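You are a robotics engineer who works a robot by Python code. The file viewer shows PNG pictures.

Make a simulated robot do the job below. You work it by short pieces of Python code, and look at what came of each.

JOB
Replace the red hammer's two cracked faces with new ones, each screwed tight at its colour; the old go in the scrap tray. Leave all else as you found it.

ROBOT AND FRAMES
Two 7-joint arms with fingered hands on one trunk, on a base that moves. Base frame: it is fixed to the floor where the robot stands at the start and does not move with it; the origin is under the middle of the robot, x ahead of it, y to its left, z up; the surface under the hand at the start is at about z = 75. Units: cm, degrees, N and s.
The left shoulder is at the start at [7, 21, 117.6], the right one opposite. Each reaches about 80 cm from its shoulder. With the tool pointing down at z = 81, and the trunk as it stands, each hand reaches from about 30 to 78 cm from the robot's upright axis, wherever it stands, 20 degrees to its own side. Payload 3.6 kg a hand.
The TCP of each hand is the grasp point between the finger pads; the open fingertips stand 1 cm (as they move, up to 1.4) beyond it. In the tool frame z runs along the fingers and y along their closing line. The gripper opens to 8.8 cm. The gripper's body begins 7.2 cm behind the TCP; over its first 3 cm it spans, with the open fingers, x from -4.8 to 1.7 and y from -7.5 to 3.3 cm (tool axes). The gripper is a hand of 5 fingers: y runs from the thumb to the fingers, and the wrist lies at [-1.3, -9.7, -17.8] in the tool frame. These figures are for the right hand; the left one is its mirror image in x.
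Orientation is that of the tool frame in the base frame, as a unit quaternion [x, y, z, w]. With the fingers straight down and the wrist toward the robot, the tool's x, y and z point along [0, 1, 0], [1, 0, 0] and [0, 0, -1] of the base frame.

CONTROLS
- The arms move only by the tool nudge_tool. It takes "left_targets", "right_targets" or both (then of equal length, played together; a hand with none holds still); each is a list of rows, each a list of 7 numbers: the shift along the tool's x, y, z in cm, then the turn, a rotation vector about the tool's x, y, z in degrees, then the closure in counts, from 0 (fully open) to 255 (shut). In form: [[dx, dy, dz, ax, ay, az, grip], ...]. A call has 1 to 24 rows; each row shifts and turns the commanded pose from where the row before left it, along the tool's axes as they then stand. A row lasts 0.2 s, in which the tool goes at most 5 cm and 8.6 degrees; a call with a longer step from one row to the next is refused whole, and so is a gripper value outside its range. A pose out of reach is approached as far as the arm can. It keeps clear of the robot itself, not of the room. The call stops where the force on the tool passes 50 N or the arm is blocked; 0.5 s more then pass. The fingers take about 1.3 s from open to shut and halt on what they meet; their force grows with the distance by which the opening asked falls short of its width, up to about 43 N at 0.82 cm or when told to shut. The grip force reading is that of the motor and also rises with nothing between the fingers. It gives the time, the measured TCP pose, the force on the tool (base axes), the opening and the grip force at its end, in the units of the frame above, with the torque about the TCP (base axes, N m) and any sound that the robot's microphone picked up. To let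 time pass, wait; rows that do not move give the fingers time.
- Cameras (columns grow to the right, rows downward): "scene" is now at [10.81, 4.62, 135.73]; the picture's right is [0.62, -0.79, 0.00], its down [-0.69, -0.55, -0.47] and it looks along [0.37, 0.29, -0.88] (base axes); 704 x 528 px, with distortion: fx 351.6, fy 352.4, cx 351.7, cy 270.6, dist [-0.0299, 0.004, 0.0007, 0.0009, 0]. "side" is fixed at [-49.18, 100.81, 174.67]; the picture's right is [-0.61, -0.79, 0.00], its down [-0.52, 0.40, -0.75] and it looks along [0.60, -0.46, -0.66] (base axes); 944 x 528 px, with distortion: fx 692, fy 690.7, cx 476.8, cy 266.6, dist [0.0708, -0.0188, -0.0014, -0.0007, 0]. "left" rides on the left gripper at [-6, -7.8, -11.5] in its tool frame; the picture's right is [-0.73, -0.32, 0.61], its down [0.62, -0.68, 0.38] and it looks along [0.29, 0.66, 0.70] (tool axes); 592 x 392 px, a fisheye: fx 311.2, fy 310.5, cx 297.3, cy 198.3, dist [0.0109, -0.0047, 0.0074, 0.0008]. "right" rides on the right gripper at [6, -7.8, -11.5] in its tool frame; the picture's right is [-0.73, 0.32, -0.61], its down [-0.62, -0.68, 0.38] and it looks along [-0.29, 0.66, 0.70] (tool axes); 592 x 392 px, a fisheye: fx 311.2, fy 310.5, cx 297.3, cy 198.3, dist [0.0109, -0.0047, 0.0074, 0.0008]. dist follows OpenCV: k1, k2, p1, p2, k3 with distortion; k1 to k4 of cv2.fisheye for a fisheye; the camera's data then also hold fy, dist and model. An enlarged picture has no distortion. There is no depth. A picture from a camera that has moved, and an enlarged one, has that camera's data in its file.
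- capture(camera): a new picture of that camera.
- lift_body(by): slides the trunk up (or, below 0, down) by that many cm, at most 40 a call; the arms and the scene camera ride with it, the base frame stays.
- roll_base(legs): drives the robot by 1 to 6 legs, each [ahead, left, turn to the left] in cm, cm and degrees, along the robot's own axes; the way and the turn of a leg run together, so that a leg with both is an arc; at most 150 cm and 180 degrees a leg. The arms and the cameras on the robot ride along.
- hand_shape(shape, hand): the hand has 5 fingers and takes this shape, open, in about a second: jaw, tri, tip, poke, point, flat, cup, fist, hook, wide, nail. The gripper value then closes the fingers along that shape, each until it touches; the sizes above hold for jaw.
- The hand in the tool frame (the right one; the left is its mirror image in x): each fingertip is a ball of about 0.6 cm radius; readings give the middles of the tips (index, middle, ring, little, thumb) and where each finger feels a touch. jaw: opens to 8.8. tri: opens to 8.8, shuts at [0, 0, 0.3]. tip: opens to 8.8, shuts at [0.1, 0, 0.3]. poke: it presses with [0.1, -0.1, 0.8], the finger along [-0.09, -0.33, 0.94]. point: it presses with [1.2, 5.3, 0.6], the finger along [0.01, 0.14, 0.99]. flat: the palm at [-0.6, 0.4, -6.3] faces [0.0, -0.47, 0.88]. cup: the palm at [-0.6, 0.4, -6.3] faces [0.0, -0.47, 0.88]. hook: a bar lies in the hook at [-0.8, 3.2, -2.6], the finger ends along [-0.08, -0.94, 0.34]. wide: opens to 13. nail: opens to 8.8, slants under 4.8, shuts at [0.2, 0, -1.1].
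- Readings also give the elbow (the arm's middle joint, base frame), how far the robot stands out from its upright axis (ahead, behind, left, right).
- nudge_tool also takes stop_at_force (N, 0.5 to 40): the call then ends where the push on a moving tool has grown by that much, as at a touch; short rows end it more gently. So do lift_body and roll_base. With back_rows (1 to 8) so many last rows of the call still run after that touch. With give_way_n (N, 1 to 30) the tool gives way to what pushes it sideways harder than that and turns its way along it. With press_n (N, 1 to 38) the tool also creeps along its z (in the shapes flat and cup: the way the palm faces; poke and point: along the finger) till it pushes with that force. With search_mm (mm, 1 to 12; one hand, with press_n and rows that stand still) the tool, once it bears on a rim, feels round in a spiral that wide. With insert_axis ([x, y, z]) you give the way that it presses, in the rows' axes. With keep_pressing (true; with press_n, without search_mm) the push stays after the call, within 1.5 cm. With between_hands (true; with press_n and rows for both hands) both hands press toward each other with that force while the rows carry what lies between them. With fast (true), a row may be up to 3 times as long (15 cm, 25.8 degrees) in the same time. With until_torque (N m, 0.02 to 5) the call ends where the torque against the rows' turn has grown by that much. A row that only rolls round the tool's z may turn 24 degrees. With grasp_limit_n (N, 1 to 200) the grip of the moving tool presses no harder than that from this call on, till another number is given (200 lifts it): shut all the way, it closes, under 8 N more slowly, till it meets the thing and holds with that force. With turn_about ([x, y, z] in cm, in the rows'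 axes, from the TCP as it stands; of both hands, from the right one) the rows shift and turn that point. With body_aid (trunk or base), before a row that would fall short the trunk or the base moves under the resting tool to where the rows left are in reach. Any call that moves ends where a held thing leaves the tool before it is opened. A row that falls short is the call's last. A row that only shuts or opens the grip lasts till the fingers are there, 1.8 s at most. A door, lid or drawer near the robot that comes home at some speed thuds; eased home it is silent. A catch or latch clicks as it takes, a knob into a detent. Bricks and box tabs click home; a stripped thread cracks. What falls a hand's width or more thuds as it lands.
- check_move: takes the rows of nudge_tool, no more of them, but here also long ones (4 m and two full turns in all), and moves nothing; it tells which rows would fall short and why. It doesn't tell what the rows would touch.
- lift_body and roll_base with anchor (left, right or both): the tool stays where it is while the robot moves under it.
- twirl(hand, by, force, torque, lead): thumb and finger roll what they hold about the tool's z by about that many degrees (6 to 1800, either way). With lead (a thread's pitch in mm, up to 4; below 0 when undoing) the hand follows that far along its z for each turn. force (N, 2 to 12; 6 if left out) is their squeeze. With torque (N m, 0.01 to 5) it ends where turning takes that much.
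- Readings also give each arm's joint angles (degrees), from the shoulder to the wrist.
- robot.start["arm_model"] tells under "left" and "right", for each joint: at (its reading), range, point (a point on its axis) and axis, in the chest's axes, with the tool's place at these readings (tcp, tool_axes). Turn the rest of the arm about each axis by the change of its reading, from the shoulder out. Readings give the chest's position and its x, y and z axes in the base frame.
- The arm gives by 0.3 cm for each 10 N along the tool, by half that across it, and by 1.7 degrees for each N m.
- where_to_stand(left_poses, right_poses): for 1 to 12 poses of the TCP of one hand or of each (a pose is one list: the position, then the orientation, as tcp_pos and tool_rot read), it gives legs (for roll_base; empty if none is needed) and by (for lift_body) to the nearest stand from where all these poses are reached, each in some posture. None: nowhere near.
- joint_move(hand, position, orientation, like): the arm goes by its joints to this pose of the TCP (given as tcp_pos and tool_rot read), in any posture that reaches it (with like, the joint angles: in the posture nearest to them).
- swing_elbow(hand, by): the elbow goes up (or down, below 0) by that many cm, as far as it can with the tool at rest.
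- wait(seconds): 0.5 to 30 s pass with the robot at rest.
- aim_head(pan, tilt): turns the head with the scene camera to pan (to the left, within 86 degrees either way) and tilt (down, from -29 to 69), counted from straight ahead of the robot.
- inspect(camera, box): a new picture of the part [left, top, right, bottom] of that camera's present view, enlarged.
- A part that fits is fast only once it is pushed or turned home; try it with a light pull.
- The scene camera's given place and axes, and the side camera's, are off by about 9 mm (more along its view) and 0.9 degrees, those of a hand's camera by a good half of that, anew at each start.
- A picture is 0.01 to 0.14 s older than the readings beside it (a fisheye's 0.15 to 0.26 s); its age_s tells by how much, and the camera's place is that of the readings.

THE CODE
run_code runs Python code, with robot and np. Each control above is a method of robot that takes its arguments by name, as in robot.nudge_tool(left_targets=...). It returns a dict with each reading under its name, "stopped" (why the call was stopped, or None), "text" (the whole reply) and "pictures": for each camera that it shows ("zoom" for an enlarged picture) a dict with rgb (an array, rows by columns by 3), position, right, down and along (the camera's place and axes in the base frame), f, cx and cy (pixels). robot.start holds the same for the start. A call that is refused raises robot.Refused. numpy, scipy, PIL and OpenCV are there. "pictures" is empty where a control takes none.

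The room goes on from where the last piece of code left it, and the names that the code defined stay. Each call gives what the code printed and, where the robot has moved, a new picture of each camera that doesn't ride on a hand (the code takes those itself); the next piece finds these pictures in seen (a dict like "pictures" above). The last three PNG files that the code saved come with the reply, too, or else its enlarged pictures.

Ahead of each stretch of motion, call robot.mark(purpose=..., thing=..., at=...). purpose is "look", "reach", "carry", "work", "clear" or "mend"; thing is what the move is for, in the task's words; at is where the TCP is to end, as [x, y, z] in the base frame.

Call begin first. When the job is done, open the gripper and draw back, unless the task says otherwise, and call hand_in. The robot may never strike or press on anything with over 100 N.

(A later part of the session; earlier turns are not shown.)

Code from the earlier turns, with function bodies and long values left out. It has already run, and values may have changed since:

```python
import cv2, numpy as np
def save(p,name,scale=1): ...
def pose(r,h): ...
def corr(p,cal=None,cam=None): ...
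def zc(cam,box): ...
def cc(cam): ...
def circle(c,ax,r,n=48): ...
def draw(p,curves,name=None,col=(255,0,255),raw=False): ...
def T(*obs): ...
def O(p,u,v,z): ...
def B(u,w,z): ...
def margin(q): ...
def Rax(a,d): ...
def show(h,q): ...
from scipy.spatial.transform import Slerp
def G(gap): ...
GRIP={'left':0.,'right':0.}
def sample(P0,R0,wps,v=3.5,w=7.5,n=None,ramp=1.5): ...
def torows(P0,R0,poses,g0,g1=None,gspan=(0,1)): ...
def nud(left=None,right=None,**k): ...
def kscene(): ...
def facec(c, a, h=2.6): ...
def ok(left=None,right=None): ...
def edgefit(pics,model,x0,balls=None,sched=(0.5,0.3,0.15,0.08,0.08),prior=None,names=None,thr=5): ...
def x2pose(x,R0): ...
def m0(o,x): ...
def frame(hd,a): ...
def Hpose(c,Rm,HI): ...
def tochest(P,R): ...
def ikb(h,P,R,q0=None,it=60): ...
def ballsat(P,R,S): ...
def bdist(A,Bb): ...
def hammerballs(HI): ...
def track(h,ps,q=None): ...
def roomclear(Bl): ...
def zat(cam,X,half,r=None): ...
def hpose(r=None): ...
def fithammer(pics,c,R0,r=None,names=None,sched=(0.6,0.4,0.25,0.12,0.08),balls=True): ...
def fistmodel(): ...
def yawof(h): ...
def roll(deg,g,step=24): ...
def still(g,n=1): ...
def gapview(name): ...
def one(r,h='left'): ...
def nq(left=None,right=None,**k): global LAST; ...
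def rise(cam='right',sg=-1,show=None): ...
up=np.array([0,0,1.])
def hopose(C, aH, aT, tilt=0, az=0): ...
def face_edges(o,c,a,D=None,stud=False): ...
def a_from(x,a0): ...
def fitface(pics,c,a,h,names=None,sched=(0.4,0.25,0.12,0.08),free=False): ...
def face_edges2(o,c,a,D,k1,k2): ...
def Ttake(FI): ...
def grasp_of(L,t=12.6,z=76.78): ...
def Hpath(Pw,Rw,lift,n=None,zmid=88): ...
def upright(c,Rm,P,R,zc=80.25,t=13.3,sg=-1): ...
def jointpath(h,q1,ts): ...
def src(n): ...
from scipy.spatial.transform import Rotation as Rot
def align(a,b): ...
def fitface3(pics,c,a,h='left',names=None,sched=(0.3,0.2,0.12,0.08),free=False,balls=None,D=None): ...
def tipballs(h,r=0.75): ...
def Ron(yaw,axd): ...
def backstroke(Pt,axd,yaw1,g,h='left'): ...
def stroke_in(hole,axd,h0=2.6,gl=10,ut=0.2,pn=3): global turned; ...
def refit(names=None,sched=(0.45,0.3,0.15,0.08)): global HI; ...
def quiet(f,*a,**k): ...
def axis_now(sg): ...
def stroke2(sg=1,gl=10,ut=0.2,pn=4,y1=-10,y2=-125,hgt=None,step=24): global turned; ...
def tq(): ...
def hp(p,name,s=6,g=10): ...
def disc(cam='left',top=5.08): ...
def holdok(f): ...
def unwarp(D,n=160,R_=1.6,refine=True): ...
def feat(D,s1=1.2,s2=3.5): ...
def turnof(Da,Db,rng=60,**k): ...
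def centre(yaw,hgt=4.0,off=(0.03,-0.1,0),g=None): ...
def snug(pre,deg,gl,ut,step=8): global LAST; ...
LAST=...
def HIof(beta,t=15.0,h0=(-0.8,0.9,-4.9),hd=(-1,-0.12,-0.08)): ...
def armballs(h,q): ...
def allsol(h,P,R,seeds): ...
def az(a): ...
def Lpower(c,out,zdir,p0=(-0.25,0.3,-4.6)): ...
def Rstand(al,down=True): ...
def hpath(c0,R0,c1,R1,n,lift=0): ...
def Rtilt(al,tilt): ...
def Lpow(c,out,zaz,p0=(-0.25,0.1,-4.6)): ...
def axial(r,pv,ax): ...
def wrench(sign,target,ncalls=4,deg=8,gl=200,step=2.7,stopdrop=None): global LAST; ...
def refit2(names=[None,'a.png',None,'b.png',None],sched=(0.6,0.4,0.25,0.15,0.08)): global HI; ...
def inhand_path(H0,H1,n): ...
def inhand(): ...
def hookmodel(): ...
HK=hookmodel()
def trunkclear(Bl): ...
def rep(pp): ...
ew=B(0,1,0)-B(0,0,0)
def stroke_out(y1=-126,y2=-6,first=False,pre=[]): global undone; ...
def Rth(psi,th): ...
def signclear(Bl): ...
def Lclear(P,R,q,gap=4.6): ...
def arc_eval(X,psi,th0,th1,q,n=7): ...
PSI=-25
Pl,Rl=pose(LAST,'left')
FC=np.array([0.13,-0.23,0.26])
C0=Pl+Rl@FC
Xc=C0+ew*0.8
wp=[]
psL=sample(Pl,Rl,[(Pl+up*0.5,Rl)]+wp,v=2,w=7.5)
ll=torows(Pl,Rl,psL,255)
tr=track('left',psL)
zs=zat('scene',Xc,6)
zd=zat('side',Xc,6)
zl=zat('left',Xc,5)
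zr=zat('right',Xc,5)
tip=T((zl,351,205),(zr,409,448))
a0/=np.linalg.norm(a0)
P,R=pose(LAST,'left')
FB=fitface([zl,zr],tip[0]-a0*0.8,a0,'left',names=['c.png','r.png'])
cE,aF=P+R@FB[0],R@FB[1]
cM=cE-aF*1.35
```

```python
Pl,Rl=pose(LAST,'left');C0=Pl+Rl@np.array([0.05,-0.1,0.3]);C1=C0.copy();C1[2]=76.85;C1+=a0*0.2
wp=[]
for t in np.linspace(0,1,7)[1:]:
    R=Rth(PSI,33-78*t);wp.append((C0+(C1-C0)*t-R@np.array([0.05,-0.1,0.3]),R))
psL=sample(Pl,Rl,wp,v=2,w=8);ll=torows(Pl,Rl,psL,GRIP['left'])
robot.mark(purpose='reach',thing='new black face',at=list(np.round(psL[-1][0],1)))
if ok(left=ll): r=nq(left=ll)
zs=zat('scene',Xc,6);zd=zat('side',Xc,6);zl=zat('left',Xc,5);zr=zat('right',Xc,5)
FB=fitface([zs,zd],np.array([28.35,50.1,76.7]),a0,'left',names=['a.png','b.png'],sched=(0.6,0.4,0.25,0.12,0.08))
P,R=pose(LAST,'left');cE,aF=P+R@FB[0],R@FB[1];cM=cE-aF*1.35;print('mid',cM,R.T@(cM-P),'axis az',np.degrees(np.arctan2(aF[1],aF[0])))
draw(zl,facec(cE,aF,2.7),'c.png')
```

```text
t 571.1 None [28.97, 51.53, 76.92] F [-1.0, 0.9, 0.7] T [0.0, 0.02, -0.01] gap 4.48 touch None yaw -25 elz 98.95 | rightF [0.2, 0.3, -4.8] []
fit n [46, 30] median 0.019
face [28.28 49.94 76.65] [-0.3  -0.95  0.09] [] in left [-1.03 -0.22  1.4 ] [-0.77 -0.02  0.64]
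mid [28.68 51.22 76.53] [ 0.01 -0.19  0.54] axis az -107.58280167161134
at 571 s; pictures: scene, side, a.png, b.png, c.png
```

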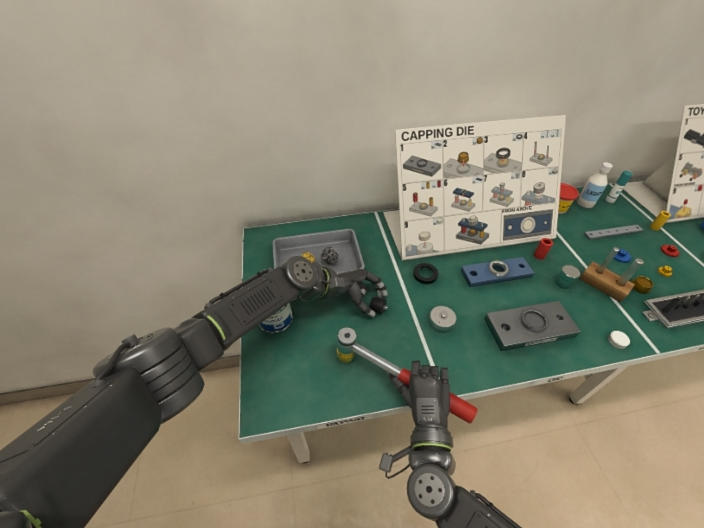

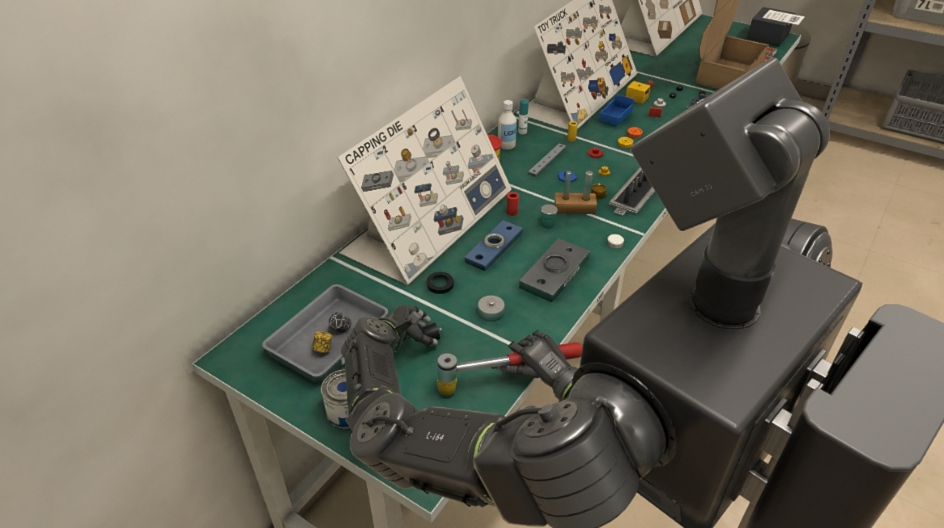

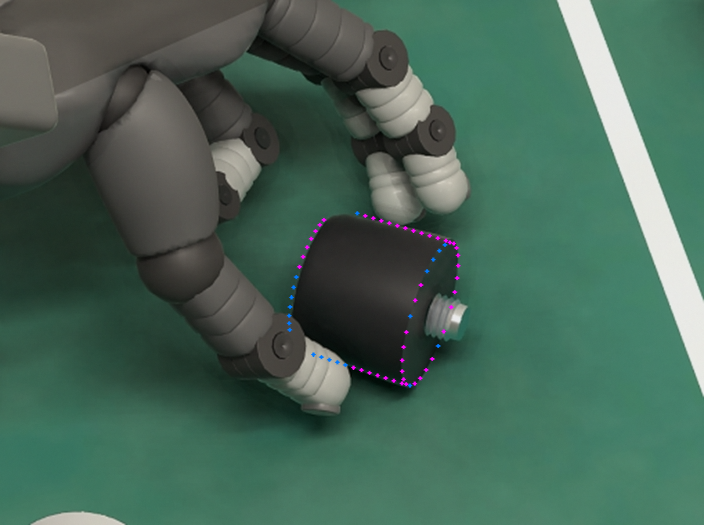

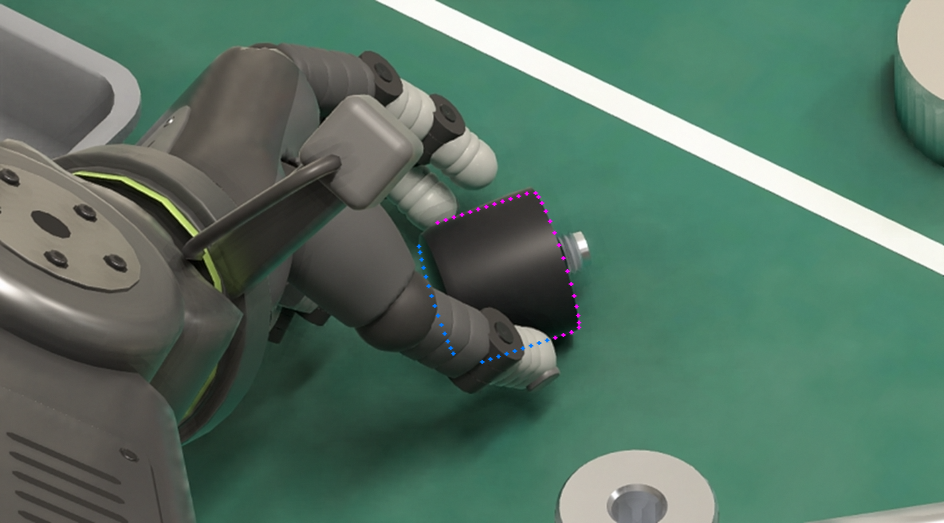

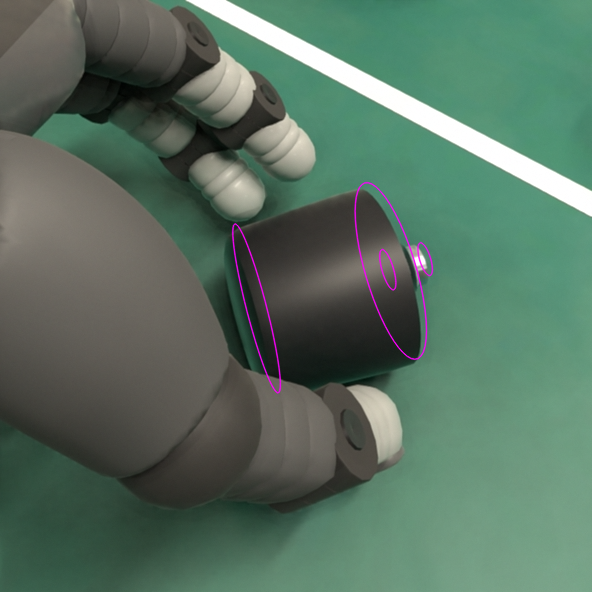

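```python
r=nq(left=[[0.13,0,0.15,0,0,0,GRIP['left']]]+still(255),grasp_limit_n=11)
P,R=pose(LAST,'left')
zs=zat('scene',Xc,6);zd=zat('side',Xc,6);zl=zat('left',Xc,5)
FB=fitface([zs,zd,zl],cE,aF,'left',names=['a.png','b.png','c.png'],sched=(0.5,0.3,0.2,0.12,0.08))
FB2=fitface([zs,zd],cE,aF,'left',sched=(0.5,0.3,0.2,0.12,0.08))
c,Rm=hpose()
ps=[zat('scene',c,6),zat('side',c,7),cc('right'),cc('left')]
HI=fithammer(ps,c,Rm,sched=(0.4,0.25,0.15,0.08));inhand()
c,Rm=hpose();hole=c+Rm[:,1]*2.45;zs2=zat('scene',hole,3);zd2=zat('side',hole,3)
draw(zs2,[circle(hole,Rm[:,1],0.55)],'d.png');draw(zd2,[circle(hole,Rm[:,1],0.55)],'e.png');print(hole)
```

```text
t 572.8 None [28.92, 51.53, 76.73] F [0.0, -0.4, 0.2] T [-0.02, 0.04, -0.01] gap 2.5 touch [[-0.72, 1.37, 0.41], [0.63, 1.46, 0.13], None, None, [0.02, -1.8, 0.31]] yaw -25 elz 98.86 | rightF [-0.5, -0.5, -4.2] []
fit n [41, 24, 24] median 0.02
face [28.33 49.92 76.63] [-0.3  -0.95  0.06] [] in left [-1.14 -0.11  1.28] [-0.75 -0.02  0.66]
fit n [41, 28] median 0.02
face [28.35 49.92 76.66] [-0.3  -0.95  0.06] [] in left [-1.16 -0.09  1.25] [-0.75 -0.02  0.66]
fit n [74, 92, 38, 0] median 0.025
head [16.31 56.17 80.76] axis [ 0.02 -0.06  1.  ] handle [-0.4  -0.91 -0.04]
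in hand [12.83  7.62 -2.4 ] axis [-0.34  0.8  -0.5 ] handle [-0.85 -0.48 -0.2 ]
5 9.2 [ 5.    3.17 -4.21]
1 13.9 [ 1.    0.89 -5.13]
0 15.1 [ 0.    0.32 -5.36]
-2 17.4 [-2.   -0.81 -5.83]
-4 19.7 [-4.   -1.95 -6.29]
[16.35 56.03 83.21]
at 573 s; pictures: scene, side, c.png, d.png, e.png
```

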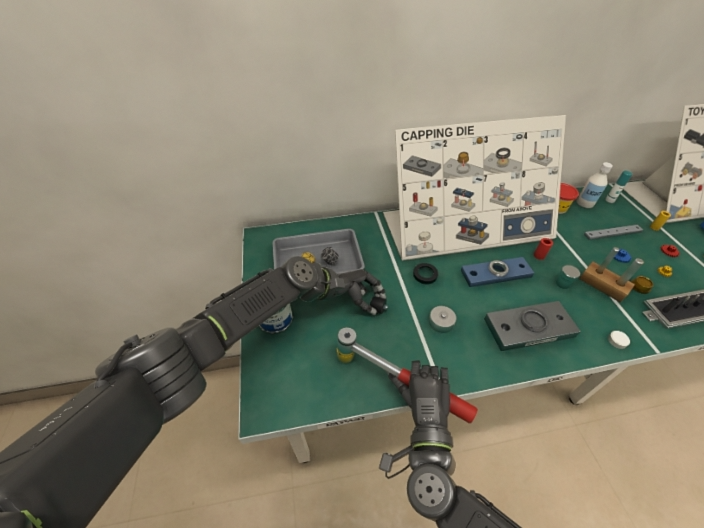

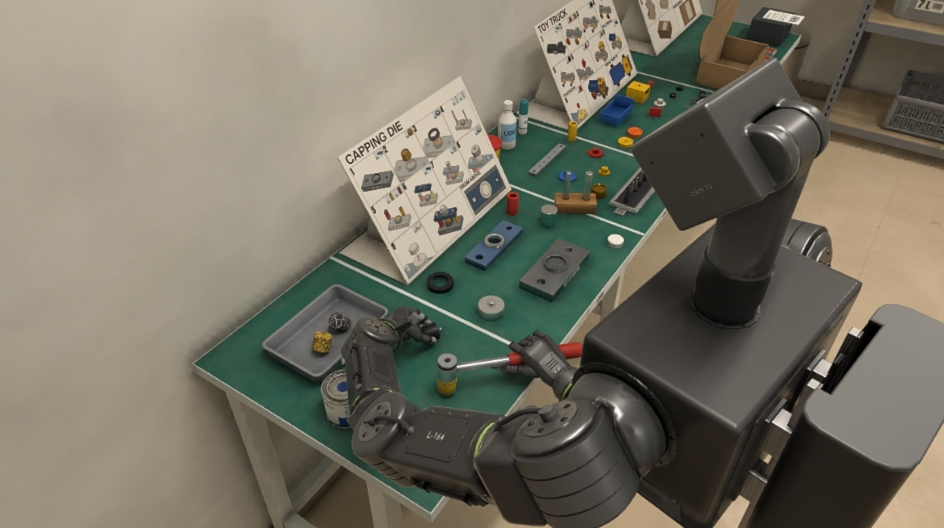

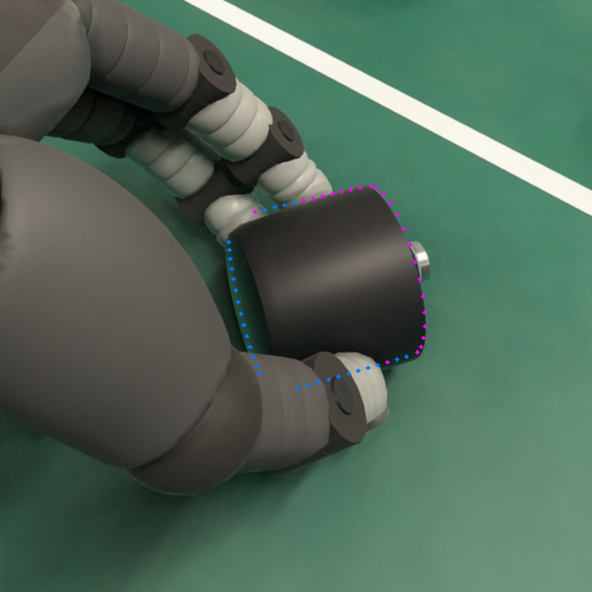

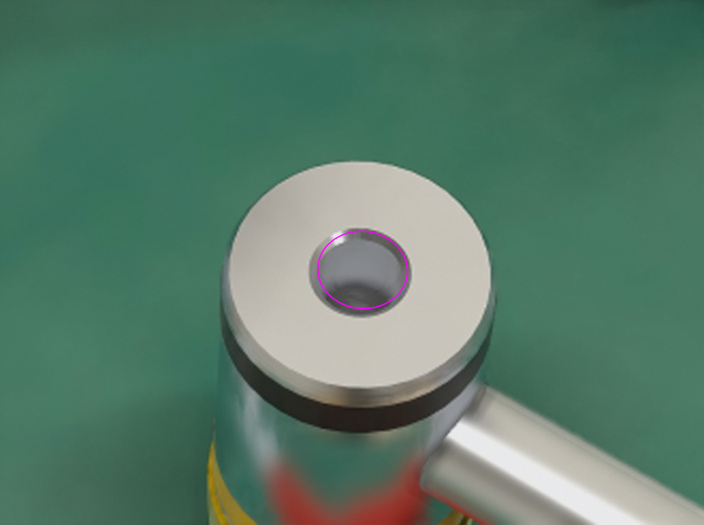

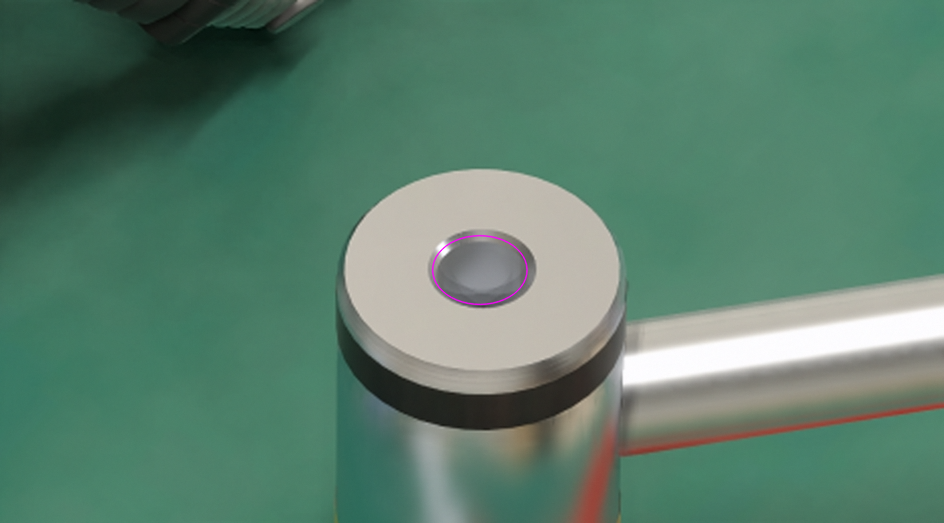

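```python
hole=T((zs2,360,272),(zd2,482,268.5))[0];print(hole)
axu=Rm[:,1].copy();axd=-axu
FT=((FB[0]+FB2[0])/2,FB[1])
def Rins(psi):
    R=Rth(psi,48.7);return align(R@FT[1],axd)@R
PSI2=-80
Ri=Rins(PSI2);Pi=hole-axd*(0.8+0.8)-Ri@FT[0]
Pl,Rl=pose(LAST,'left')
sl=Slerp([0,1],Rot.from_matrix([Rl,Ri]))
wp=[(Pl+up*5,sl(0.08).as_matrix()),(Pl*0.6+Pi*0.4+np.array([0,1.5,0])+up*(90-(Pl*0.6+Pi*0.4)[2]),sl(0.5).as_matrix()),(Pi+up*3,sl(0.97).as_matrix()),(Pi,Ri)]
psL=sample(Pl,Rl,wp,v=2.8,w=7.5);ll=torows(Pl,Rl,psL,255);tr=track('left',psL)
Pr,Rr=pose(LAST,'right');HBl=hammerballs(HI);HBw=ballsat(Pr,Rr,HBl);HBw=HBw[HBw[:,2]+HBw[:,3]<84.6]
OBS=np.vstack([HBw,ballsat(Pr,Rr,HK),armballs('right',LAST['right_joint angles']),[[*B(42.8,16.8,76),2.9],[*B(43.7,30.4,75),3.0]]])
print(len(ll),[round(Lclear(P,R,q,3),1) for (P,R),(q,e) in zip(psL,tr)],[round(margin(q)) for q,e in tr],show('left',tr[-1][0]))
print([round(bdist(np.array([[*(P+R@(FT[0]-FT[1]*1.0)),2.2]]),HBw),1) for P,R in psL])
robot.mark(purpose='carry',thing='new black face',at=list(np.round(Pi+axd*1.1,1)))
if ok(left=ll):
    nud(left=ll)
    zs=zat('scene',hole+up*1.5,5);zd=zat('side',hole+up*1.5,6);zl=zat('left',hole+up*1.2,4.5);zr=zc('right',[120,0,280,160])
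    save(zs,'a.png');save(zd,'b.png');save(zl,'c.png')
```

```text
[16.26 56.05 83.31]
17 [np.float64(1.6), np.float64(3.7), np.float64(5.9), np.float64(8.3), np.float64(8.1), np.float64(7.9), np.float64(7.7), np.float64(7.5), np.float64(7.0), np.float64(6.4), np.float64(6.0), np.float64(5.6), np.float64(5.5), np.float64(5.5), np.float64(5.2), np.float64(3.1), np.float64(2.3)] [33, 37, 40, 43, 46, 45, 43, 41, 38, 36, 33, 29, 26, 22, 20, 22, 22] [   64    33   -99   121     3   -59    14] m 22 el    31    35   -12
[np.float64(9.3), np.float64(9.2), np.float64(9.1), np.float64(8.7), np.float64(8.3), np.float64(7.8), np.float64(7.4), np.float64(6.9), np.float64(6.2), np.float64(5.4), np.float64(4.7), np.float64(4.1), np.float64(3.6), np.float64(3.4), np.float64(3.2), np.float64(1.1), np.float64(0.1)]
t 577.5 stopped: None
  left [16.45, 55.7, 86.77] F [-0.4, -0.4, -1.0] T [-0.01, 0.05, 0.05] gap 2.41 gf 11.1 q [68.1, 32.3, -103.1, 120.8, 3.8, -58.7, 17.8] el [-3.45, 88.65, 106.72]
   > left_touch: [[-0.65, 1.39, 0.36], [0.61, 1.28, 0.28], -, -, [-0.06, -1.77, 0.21]]
   > right_touch: [[1.02, 2.2, -5.52], [-0.81, -0.89, -4.75], [-2.11, -1.09, -4.81], [-3.32, -0.86, -5.13], [4.01, 1.38, -4.71]]
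   > left joints allow a turn about the tool's z of: [150.0, -120.0]
   > robot x, y, heading: [-30.27, 49.03, 8.5]
at 578 s; pictures: scene, side, a.png, b.png, c.png
```

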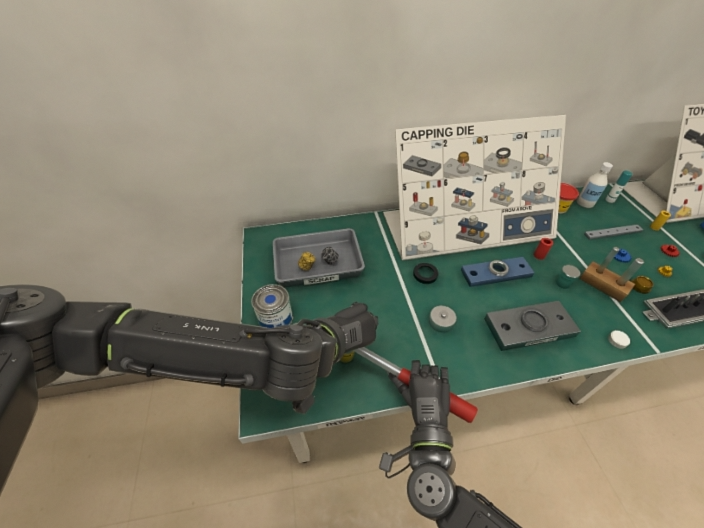

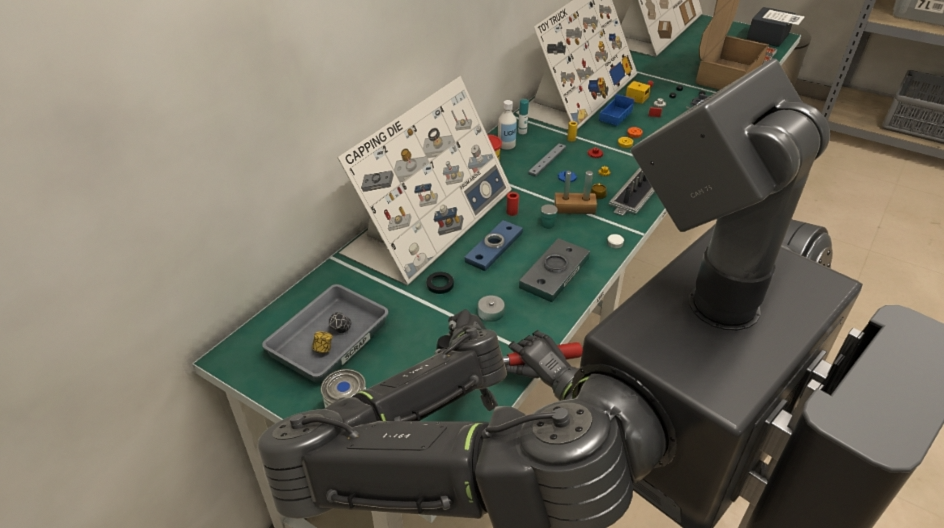

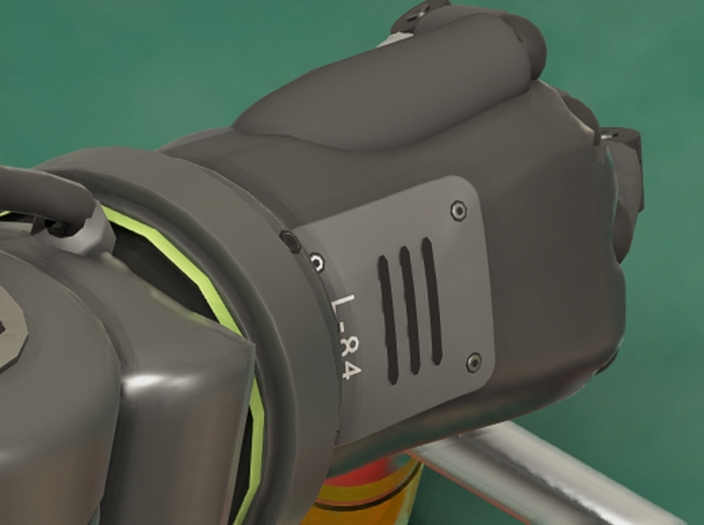

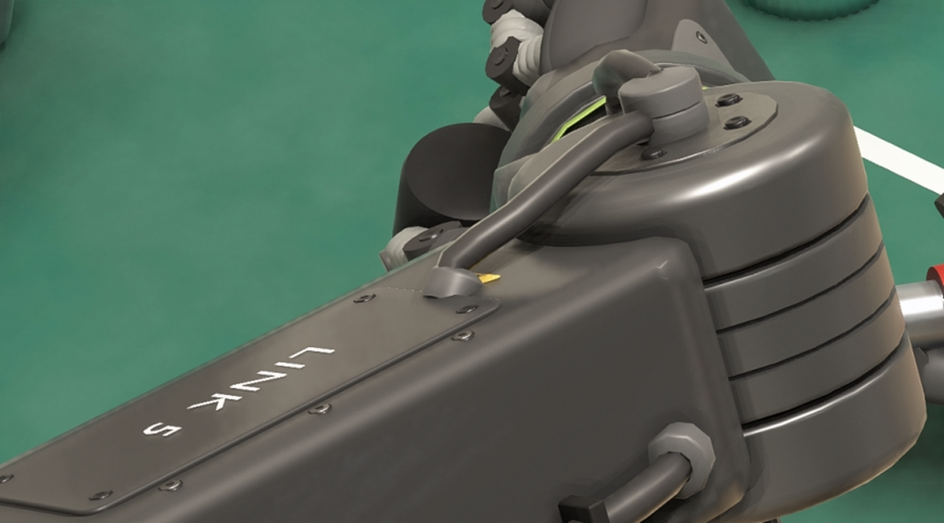

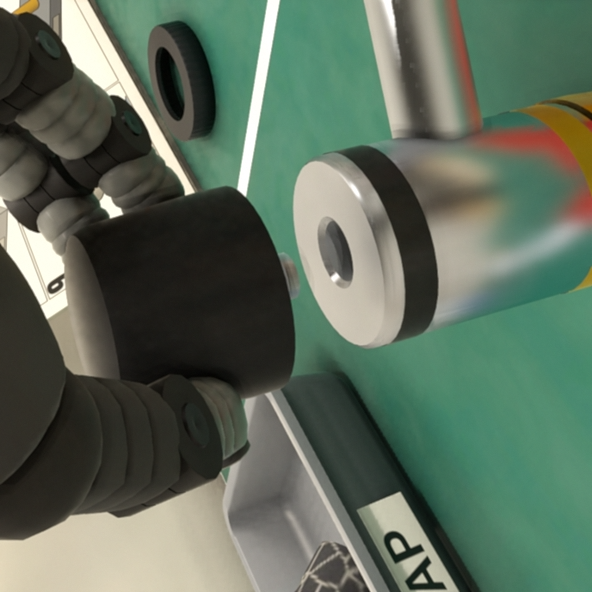

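```python
P,R=pose(LAST,'left');print('by kinematics: tip',P+R@(FT[0]+0.8*FT[1]),'axis',R@FT[1],'hole',hole,axd)
c,Rm=hpose()
zl2=zat('left',hole+up*0.3,6.5);zr=zc('right',[130,0,290,160]);save(zr,'r.png')
Hl=fithammer([zl2],c,Rm,names=['a.png'],sched=(0.4,0.25,0.15,0.08),balls=False)
Pr,Rr=pose(LAST,'right');cl_,Rml=Pr+Rr@Hl[0],Rr@Hl[1];print('hole in left cam',cl_+Rml[:,1]*2.45)
for D in ({'r':1.70,'rt':1.55,'h':2.55},):
    Fl=fitface3([zl],P+R@FT[0],R@FT[1],names=['b.png'],balls=tipballs('left',0.8),D=D)
    print('tip in left cam',P+R@(Fl[0]+0.8*Fl[1]))
print('cam',corr(zl)['position'])
```

```text
by kinematics: tip [16.56 55.96 84.28] axis [-0.02  0.06 -1.  ] hole [16.26 56.05 83.31] [-0.02  0.06 -1.  ]
fit n [80] median 0.005
head [16.45 56.11 80.84] axis [ 0.   -0.06  1.  ] handle [-0.4  -0.91 -0.05]
in hand [12.71  7.75 -2.34] axis [-0.34  0.79 -0.52] handle [-0.85 -0.49 -0.19]
hole in left cam [16.45 55.97 83.29]
fit n [38] median 0.01
face [15.63 56.29 85.4 ] [ 0.04  0.05 -1.  ] [] in left [-1.45 -0.77  0.49] [-0.71  0.    0.7 ]
tip in left cam [15.66 56.33 84.6 ]
cam [ 1.87 58.98 90.29]
at 578 s; pictures: r.png, a.png, b.png
```

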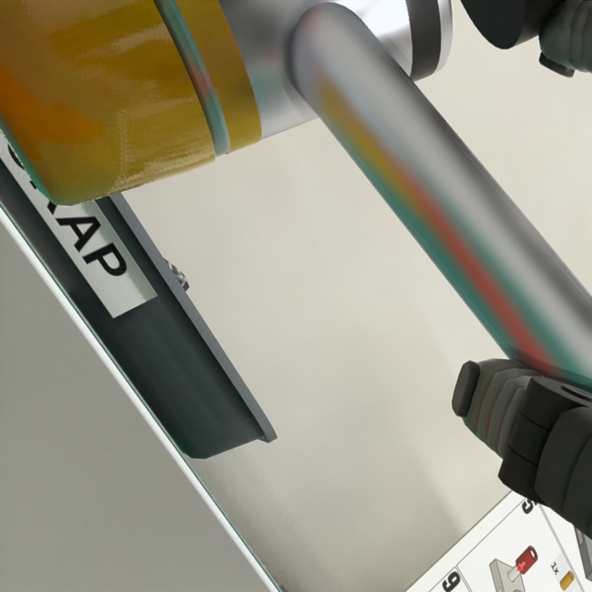

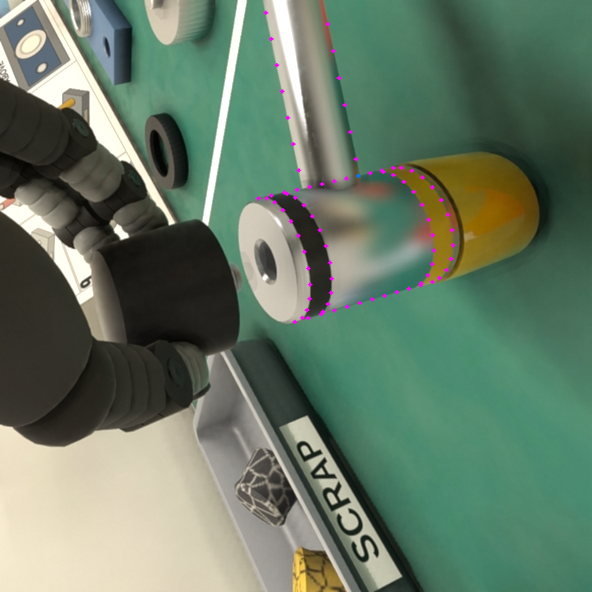

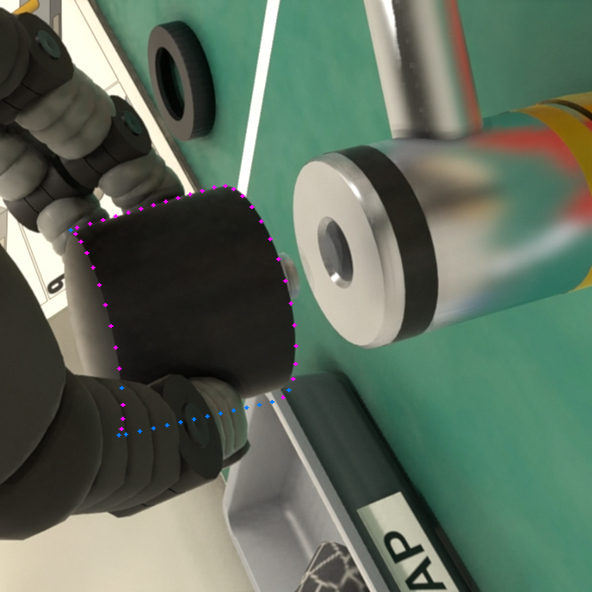

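```python
q_=corr(zl);o=q_['position']
def atdepth(p,u,v,X):
    d=O(p,u,v,80.)-o;d/=np.linalg.norm(d);return o+d*((X-o)@d)
tipK=P+R@(FT[0]+0.8*FT[1])
tipI=atdepth(zl,290,276.5,tipK);holeI=atdepth(zl,335,251.5,np.array([16.35,56.0,83.28]));print(tipI,holeI)
dz=(holeI-tipI)@axd;latv=holeI-tipI-axd*dz;print('down',dz,'lateral',latv)
d1=R.T@(latv+axd*(dz-0.3))
r=nq(left=[[*(d1*0.6),0,0,0,255],[*(d1*0.4),0,0,0,255]])
zl=zat('left',hole+up*0.8,4);save(zl,'c.png');zr=zc('right',[190,0,290,100]);save(zr,'r.png')
P,R=pose(LAST,'left');print(P+R@(FT[0]+0.8*FT[1]))
```

```text
[16.55 56.12 84.18] [16.36 55.99 83.31]
down 0.868995718748647 lateral [-0.17 -0.18 -0.01]
t 578.3 None [16.22, 55.64, 86.03] F [0.6, 0.1, -0.7] T [-0.01, -0.01, -0.02] gap 2.4 touch [[-0.7, 1.44, 0.44], [0.58, 1.28, 0.32], None, None, [0.06, -1.78, 0.29]] yaw -80 elz 106.02 | rightF [0.3, 0.1, -4.9] []
[16.33 55.9  83.54]
at 578 s; pictures: scene, side, c.png, r.png
```

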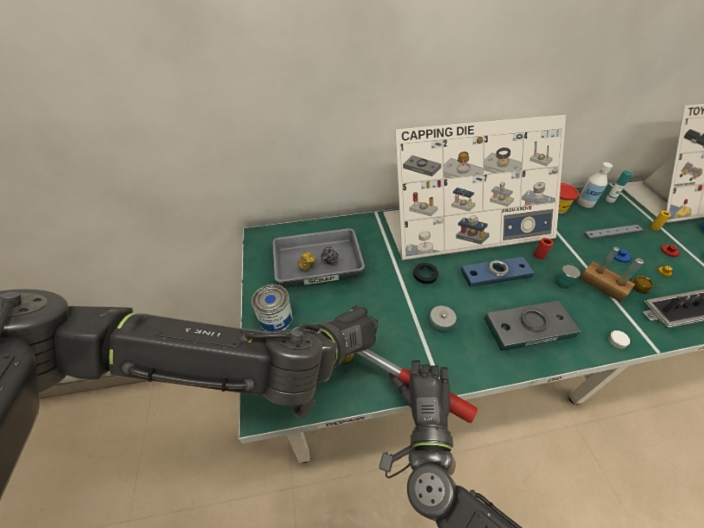

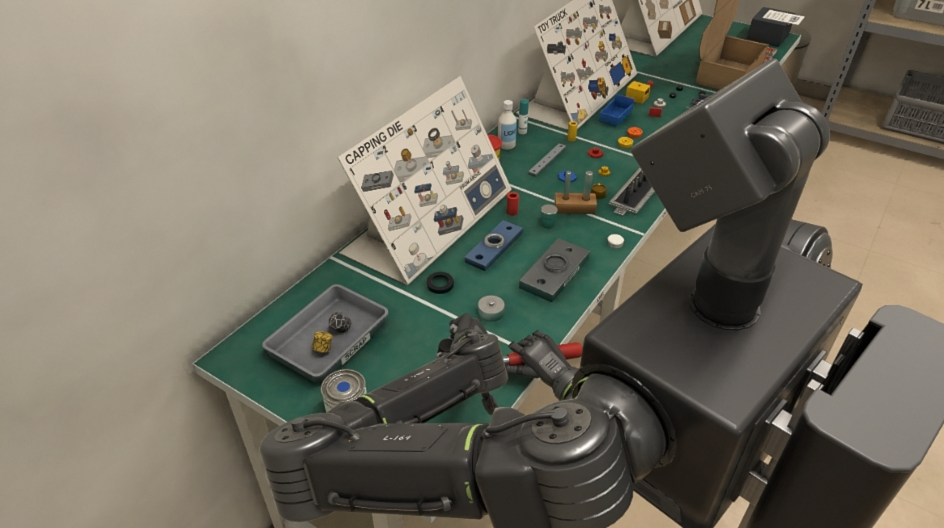

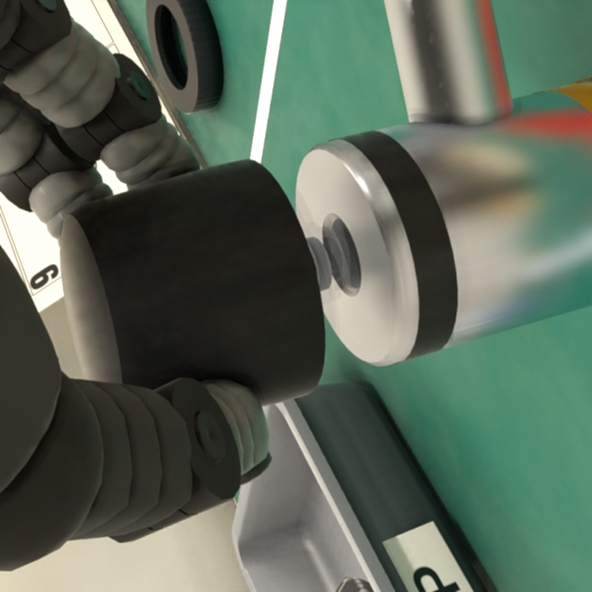

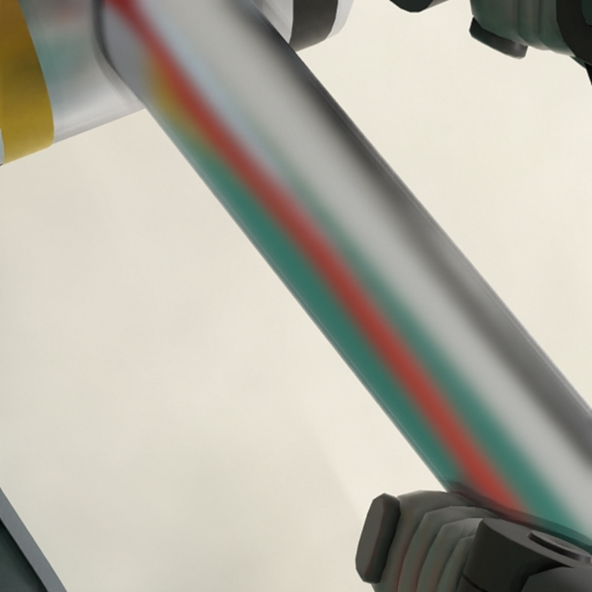

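```python
P,R=pose(LAST,'left');d=R.T@(axd*1.0+np.array([0,-0.03,0]))
r=nq(left=[[*(d/5),0,0,0,255]]*5,stop_at_force=3)
zl=zat('left',hole+up*0.5,4);save(zl,'c.png')
P,R=pose(LAST,'left');print(P+R@(FT[0]+0.8*FT[1]))
```

```text
t 579.9 stopped in row 5 (left hand): the force on the tool changed by as much as was asked; the commanded pose now lies on the row's line, as far along as the tool got [16.21, 55.74, 85.55] F [0.1, 0.5, 0.4] T [-0.06, 0.05, 0.01] gap 2.41 touch [[-0.64, 1.41, 0.44], [0.66, 1.35, 0.37], None, None, [0.13, -1.77, 0.25]] yaw -80 elz 105.73 | rightF [-1.4, -0.5, -5.9] []
[16.31 56.   83.06]
at 580 s; pictures: scene, side, c.png
```

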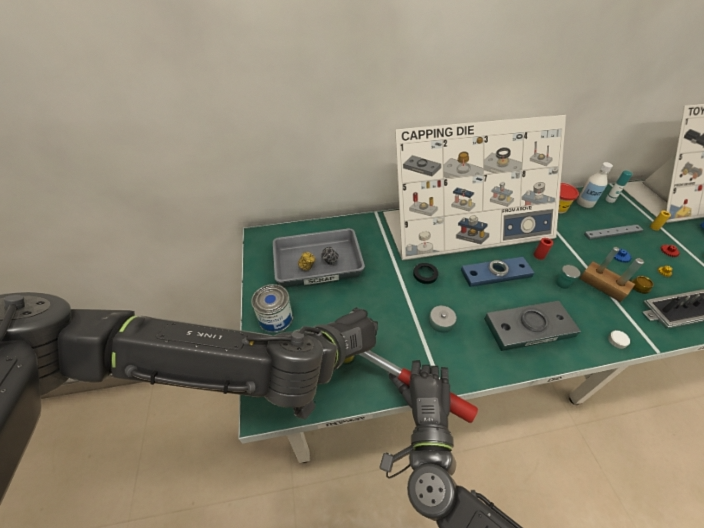

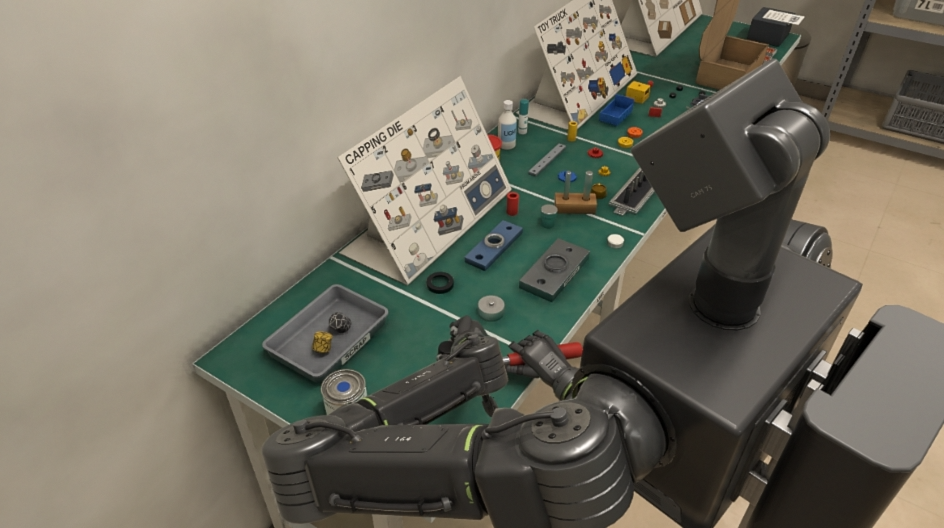

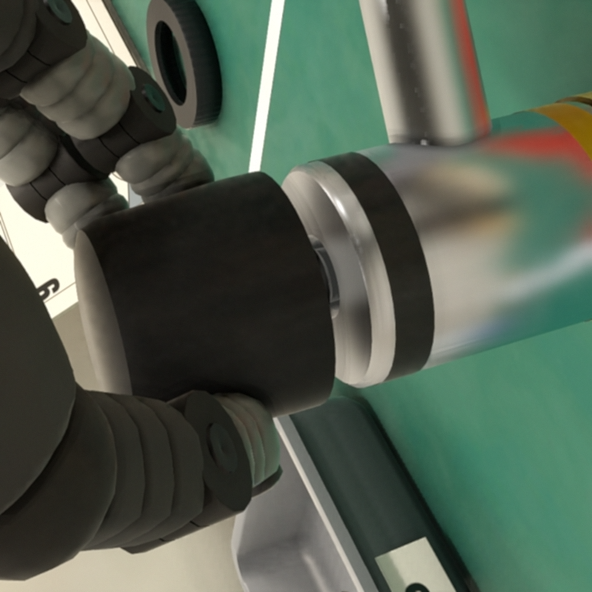

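```python
P,R=pose(LAST,'left');a=R.T@axd;pv=FT[0]+0.8*FT[1]
rows=[[0,0,0,*(a*7.5),255]]*8
pp=[];
for k in range(1,9):
    Rk=R@Rax(a,7.5*k);pp.append((P+R@pv-Rk@pv,Rk))
tr=track('left',pp);print([round(margin(q)) for q,e in tr],[round(Lclear(P_,R_,q,3),1) for (P_,R_),(q,e) in zip(pp,tr)],show('left',tr[-1][0]))
robot.mark(purpose='work',thing='new black face',at=list(np.round(pp[-1][0],1)))
if ok(left=torows(P,R,pp,255)):
    try: r=nq(left=rows,turn_about=list(pv),press_n=3.5,insert_axis=list(a))
    except robot.Refused as e: print('refused',e)
zl=zat('left',hole+up*0.5,4);save(zl,'c.png');zs=zat('scene',hole+up*1.5,5);save(zs,'a.png')
P,R=pose(LAST,'left');print(P+R@(FT[0]+0.8*FT[1]))
```

```text
[25, 26, 28, 30, 25, 16, 11, 9] [np.float64(1.4), np.float64(1.4), np.float64(1.4), np.float64(1.4), np.float64(1.4), np.float64(1.4), np.float64(1.4), np.float64(1.4)] [   98    27  -138    97    15    26    -2] m  9 el    35    33     2
t 582.1 None [16.04, 55.9, 85.24] F [0.0, 0.1, 2.4] T [-0.02, 0.02, 0.05] gap 2.4 touch [[-0.77, 1.41, 0.41], [0.71, 1.26, 0.29], None, None, [0.08, -1.93, 0.34]] yaw -140 elz 118.97 | rightF [0.8, -0.6, -7.0] []
[16.18 55.97 82.74]
at 582 s; pictures: scene, side, c.png, a.png
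```

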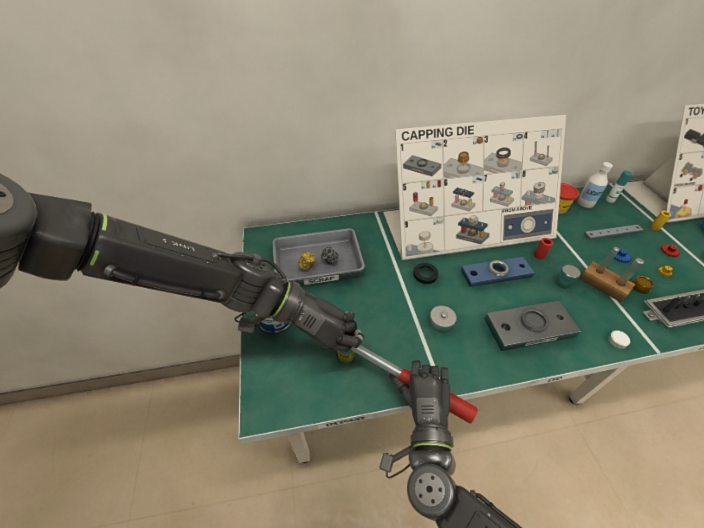

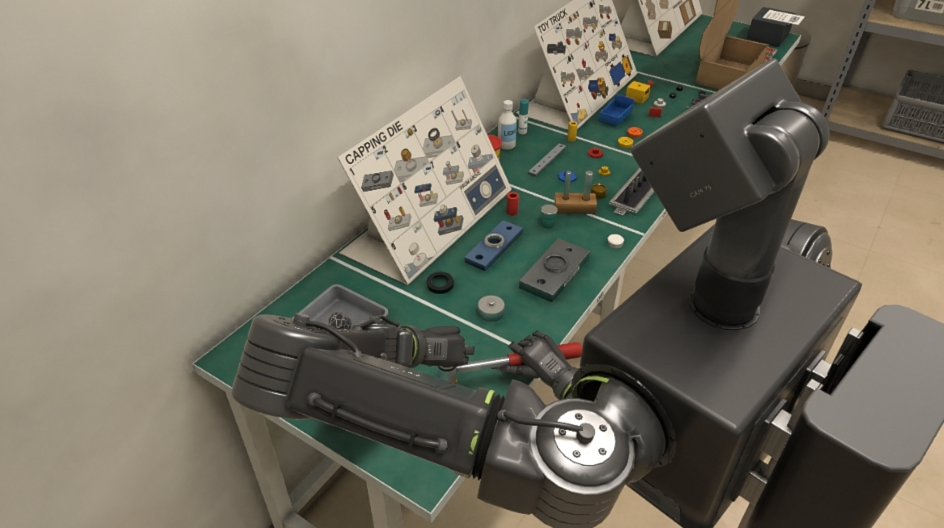

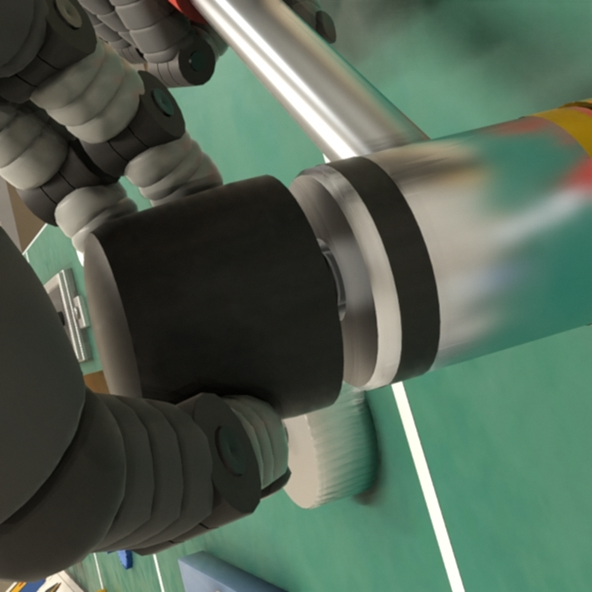

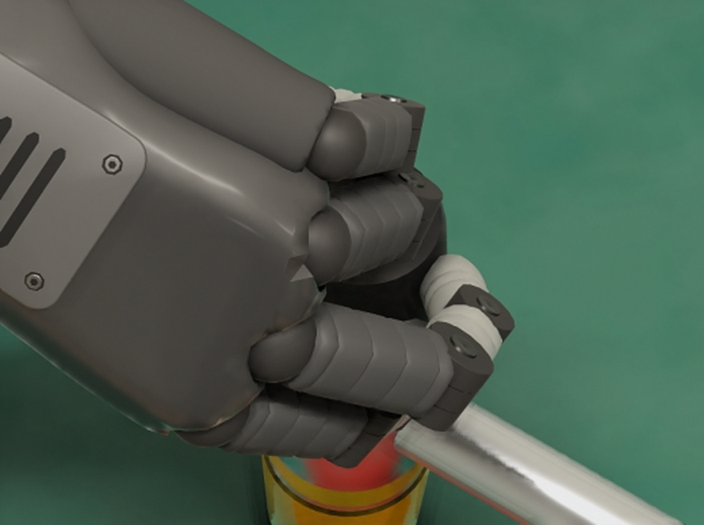

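```python
print(LAST['left_joint angles'])
GO=G(4.4);turned=60
Pl,Rl=pose(LAST,'left')
C0=Pl+Rl@np.array([0.03,-0.12,0.3]);C1=hole-axd*2.05
wp=[]
for t in np.linspace(0,1,7)[1:]:
    R=align(np.array([0,0,-1.]),axd)@Rth(-140+50*t,48.7*(1-t));wp.append((C0+(C1-C0)*t-R@np.array([0.03,-0.12*(1-t),0.3]),R))
psL=sample(Pl,Rl,wp,v=2,w=8.3,ramp=1.0);ll=torows(Pl,Rl,psL,GO)
tr=track('left',psL);print(len(ll),[round(margin(q)) for q,e in tr],show('left',tr[-1][0]),np.linalg.norm(np.array(ll)[:,3:6],axis=1).max())
rows=still(GO)+ll
if ok(left=rows):
    nq(left=rows);print(LAST['left_joint angles'])
    c,Rm=refit2([None,'a.png',None,'b.png',None])
```

```text
[97.3, 27.1, -136.9, 97.2, 14.4, 24.8, -1.5]
10 [11, 9, 6, 4, 2, 0, 0, 0, 0, 0] [  110     9  -147    93    -2    19    96] m  0 el    36    24     8 7.75350267958779
t 586.0 None [16.29, 55.73, 85.58] F [0.4, -0.1, -0.6] T [0.02, 0.03, 0.02] gap 4.43 touch None yaw -90 elz 125.74 | rightF [-0.8, -0.1, -4.1] []
[110.3, 8.6, -146.9, 93.6, -0.6, 18.7, 95.1]
fit n [68, 67, 43, 75, 0] median 0.027
head [16.33 56.06 80.8 ] axis [ 0.08 -0.09  0.99] handle [-0.42 -0.91 -0.05]
in hand [12.9   7.75 -2.22] axis [-0.37  0.82 -0.44] handle [-0.85 -0.49 -0.21]
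face in left [0.36 0.1  0.99] [ 0.05  0.04 -1.  ] handle az -114.7
at 586 s; pictures: scene, side, a.png, b.png
```

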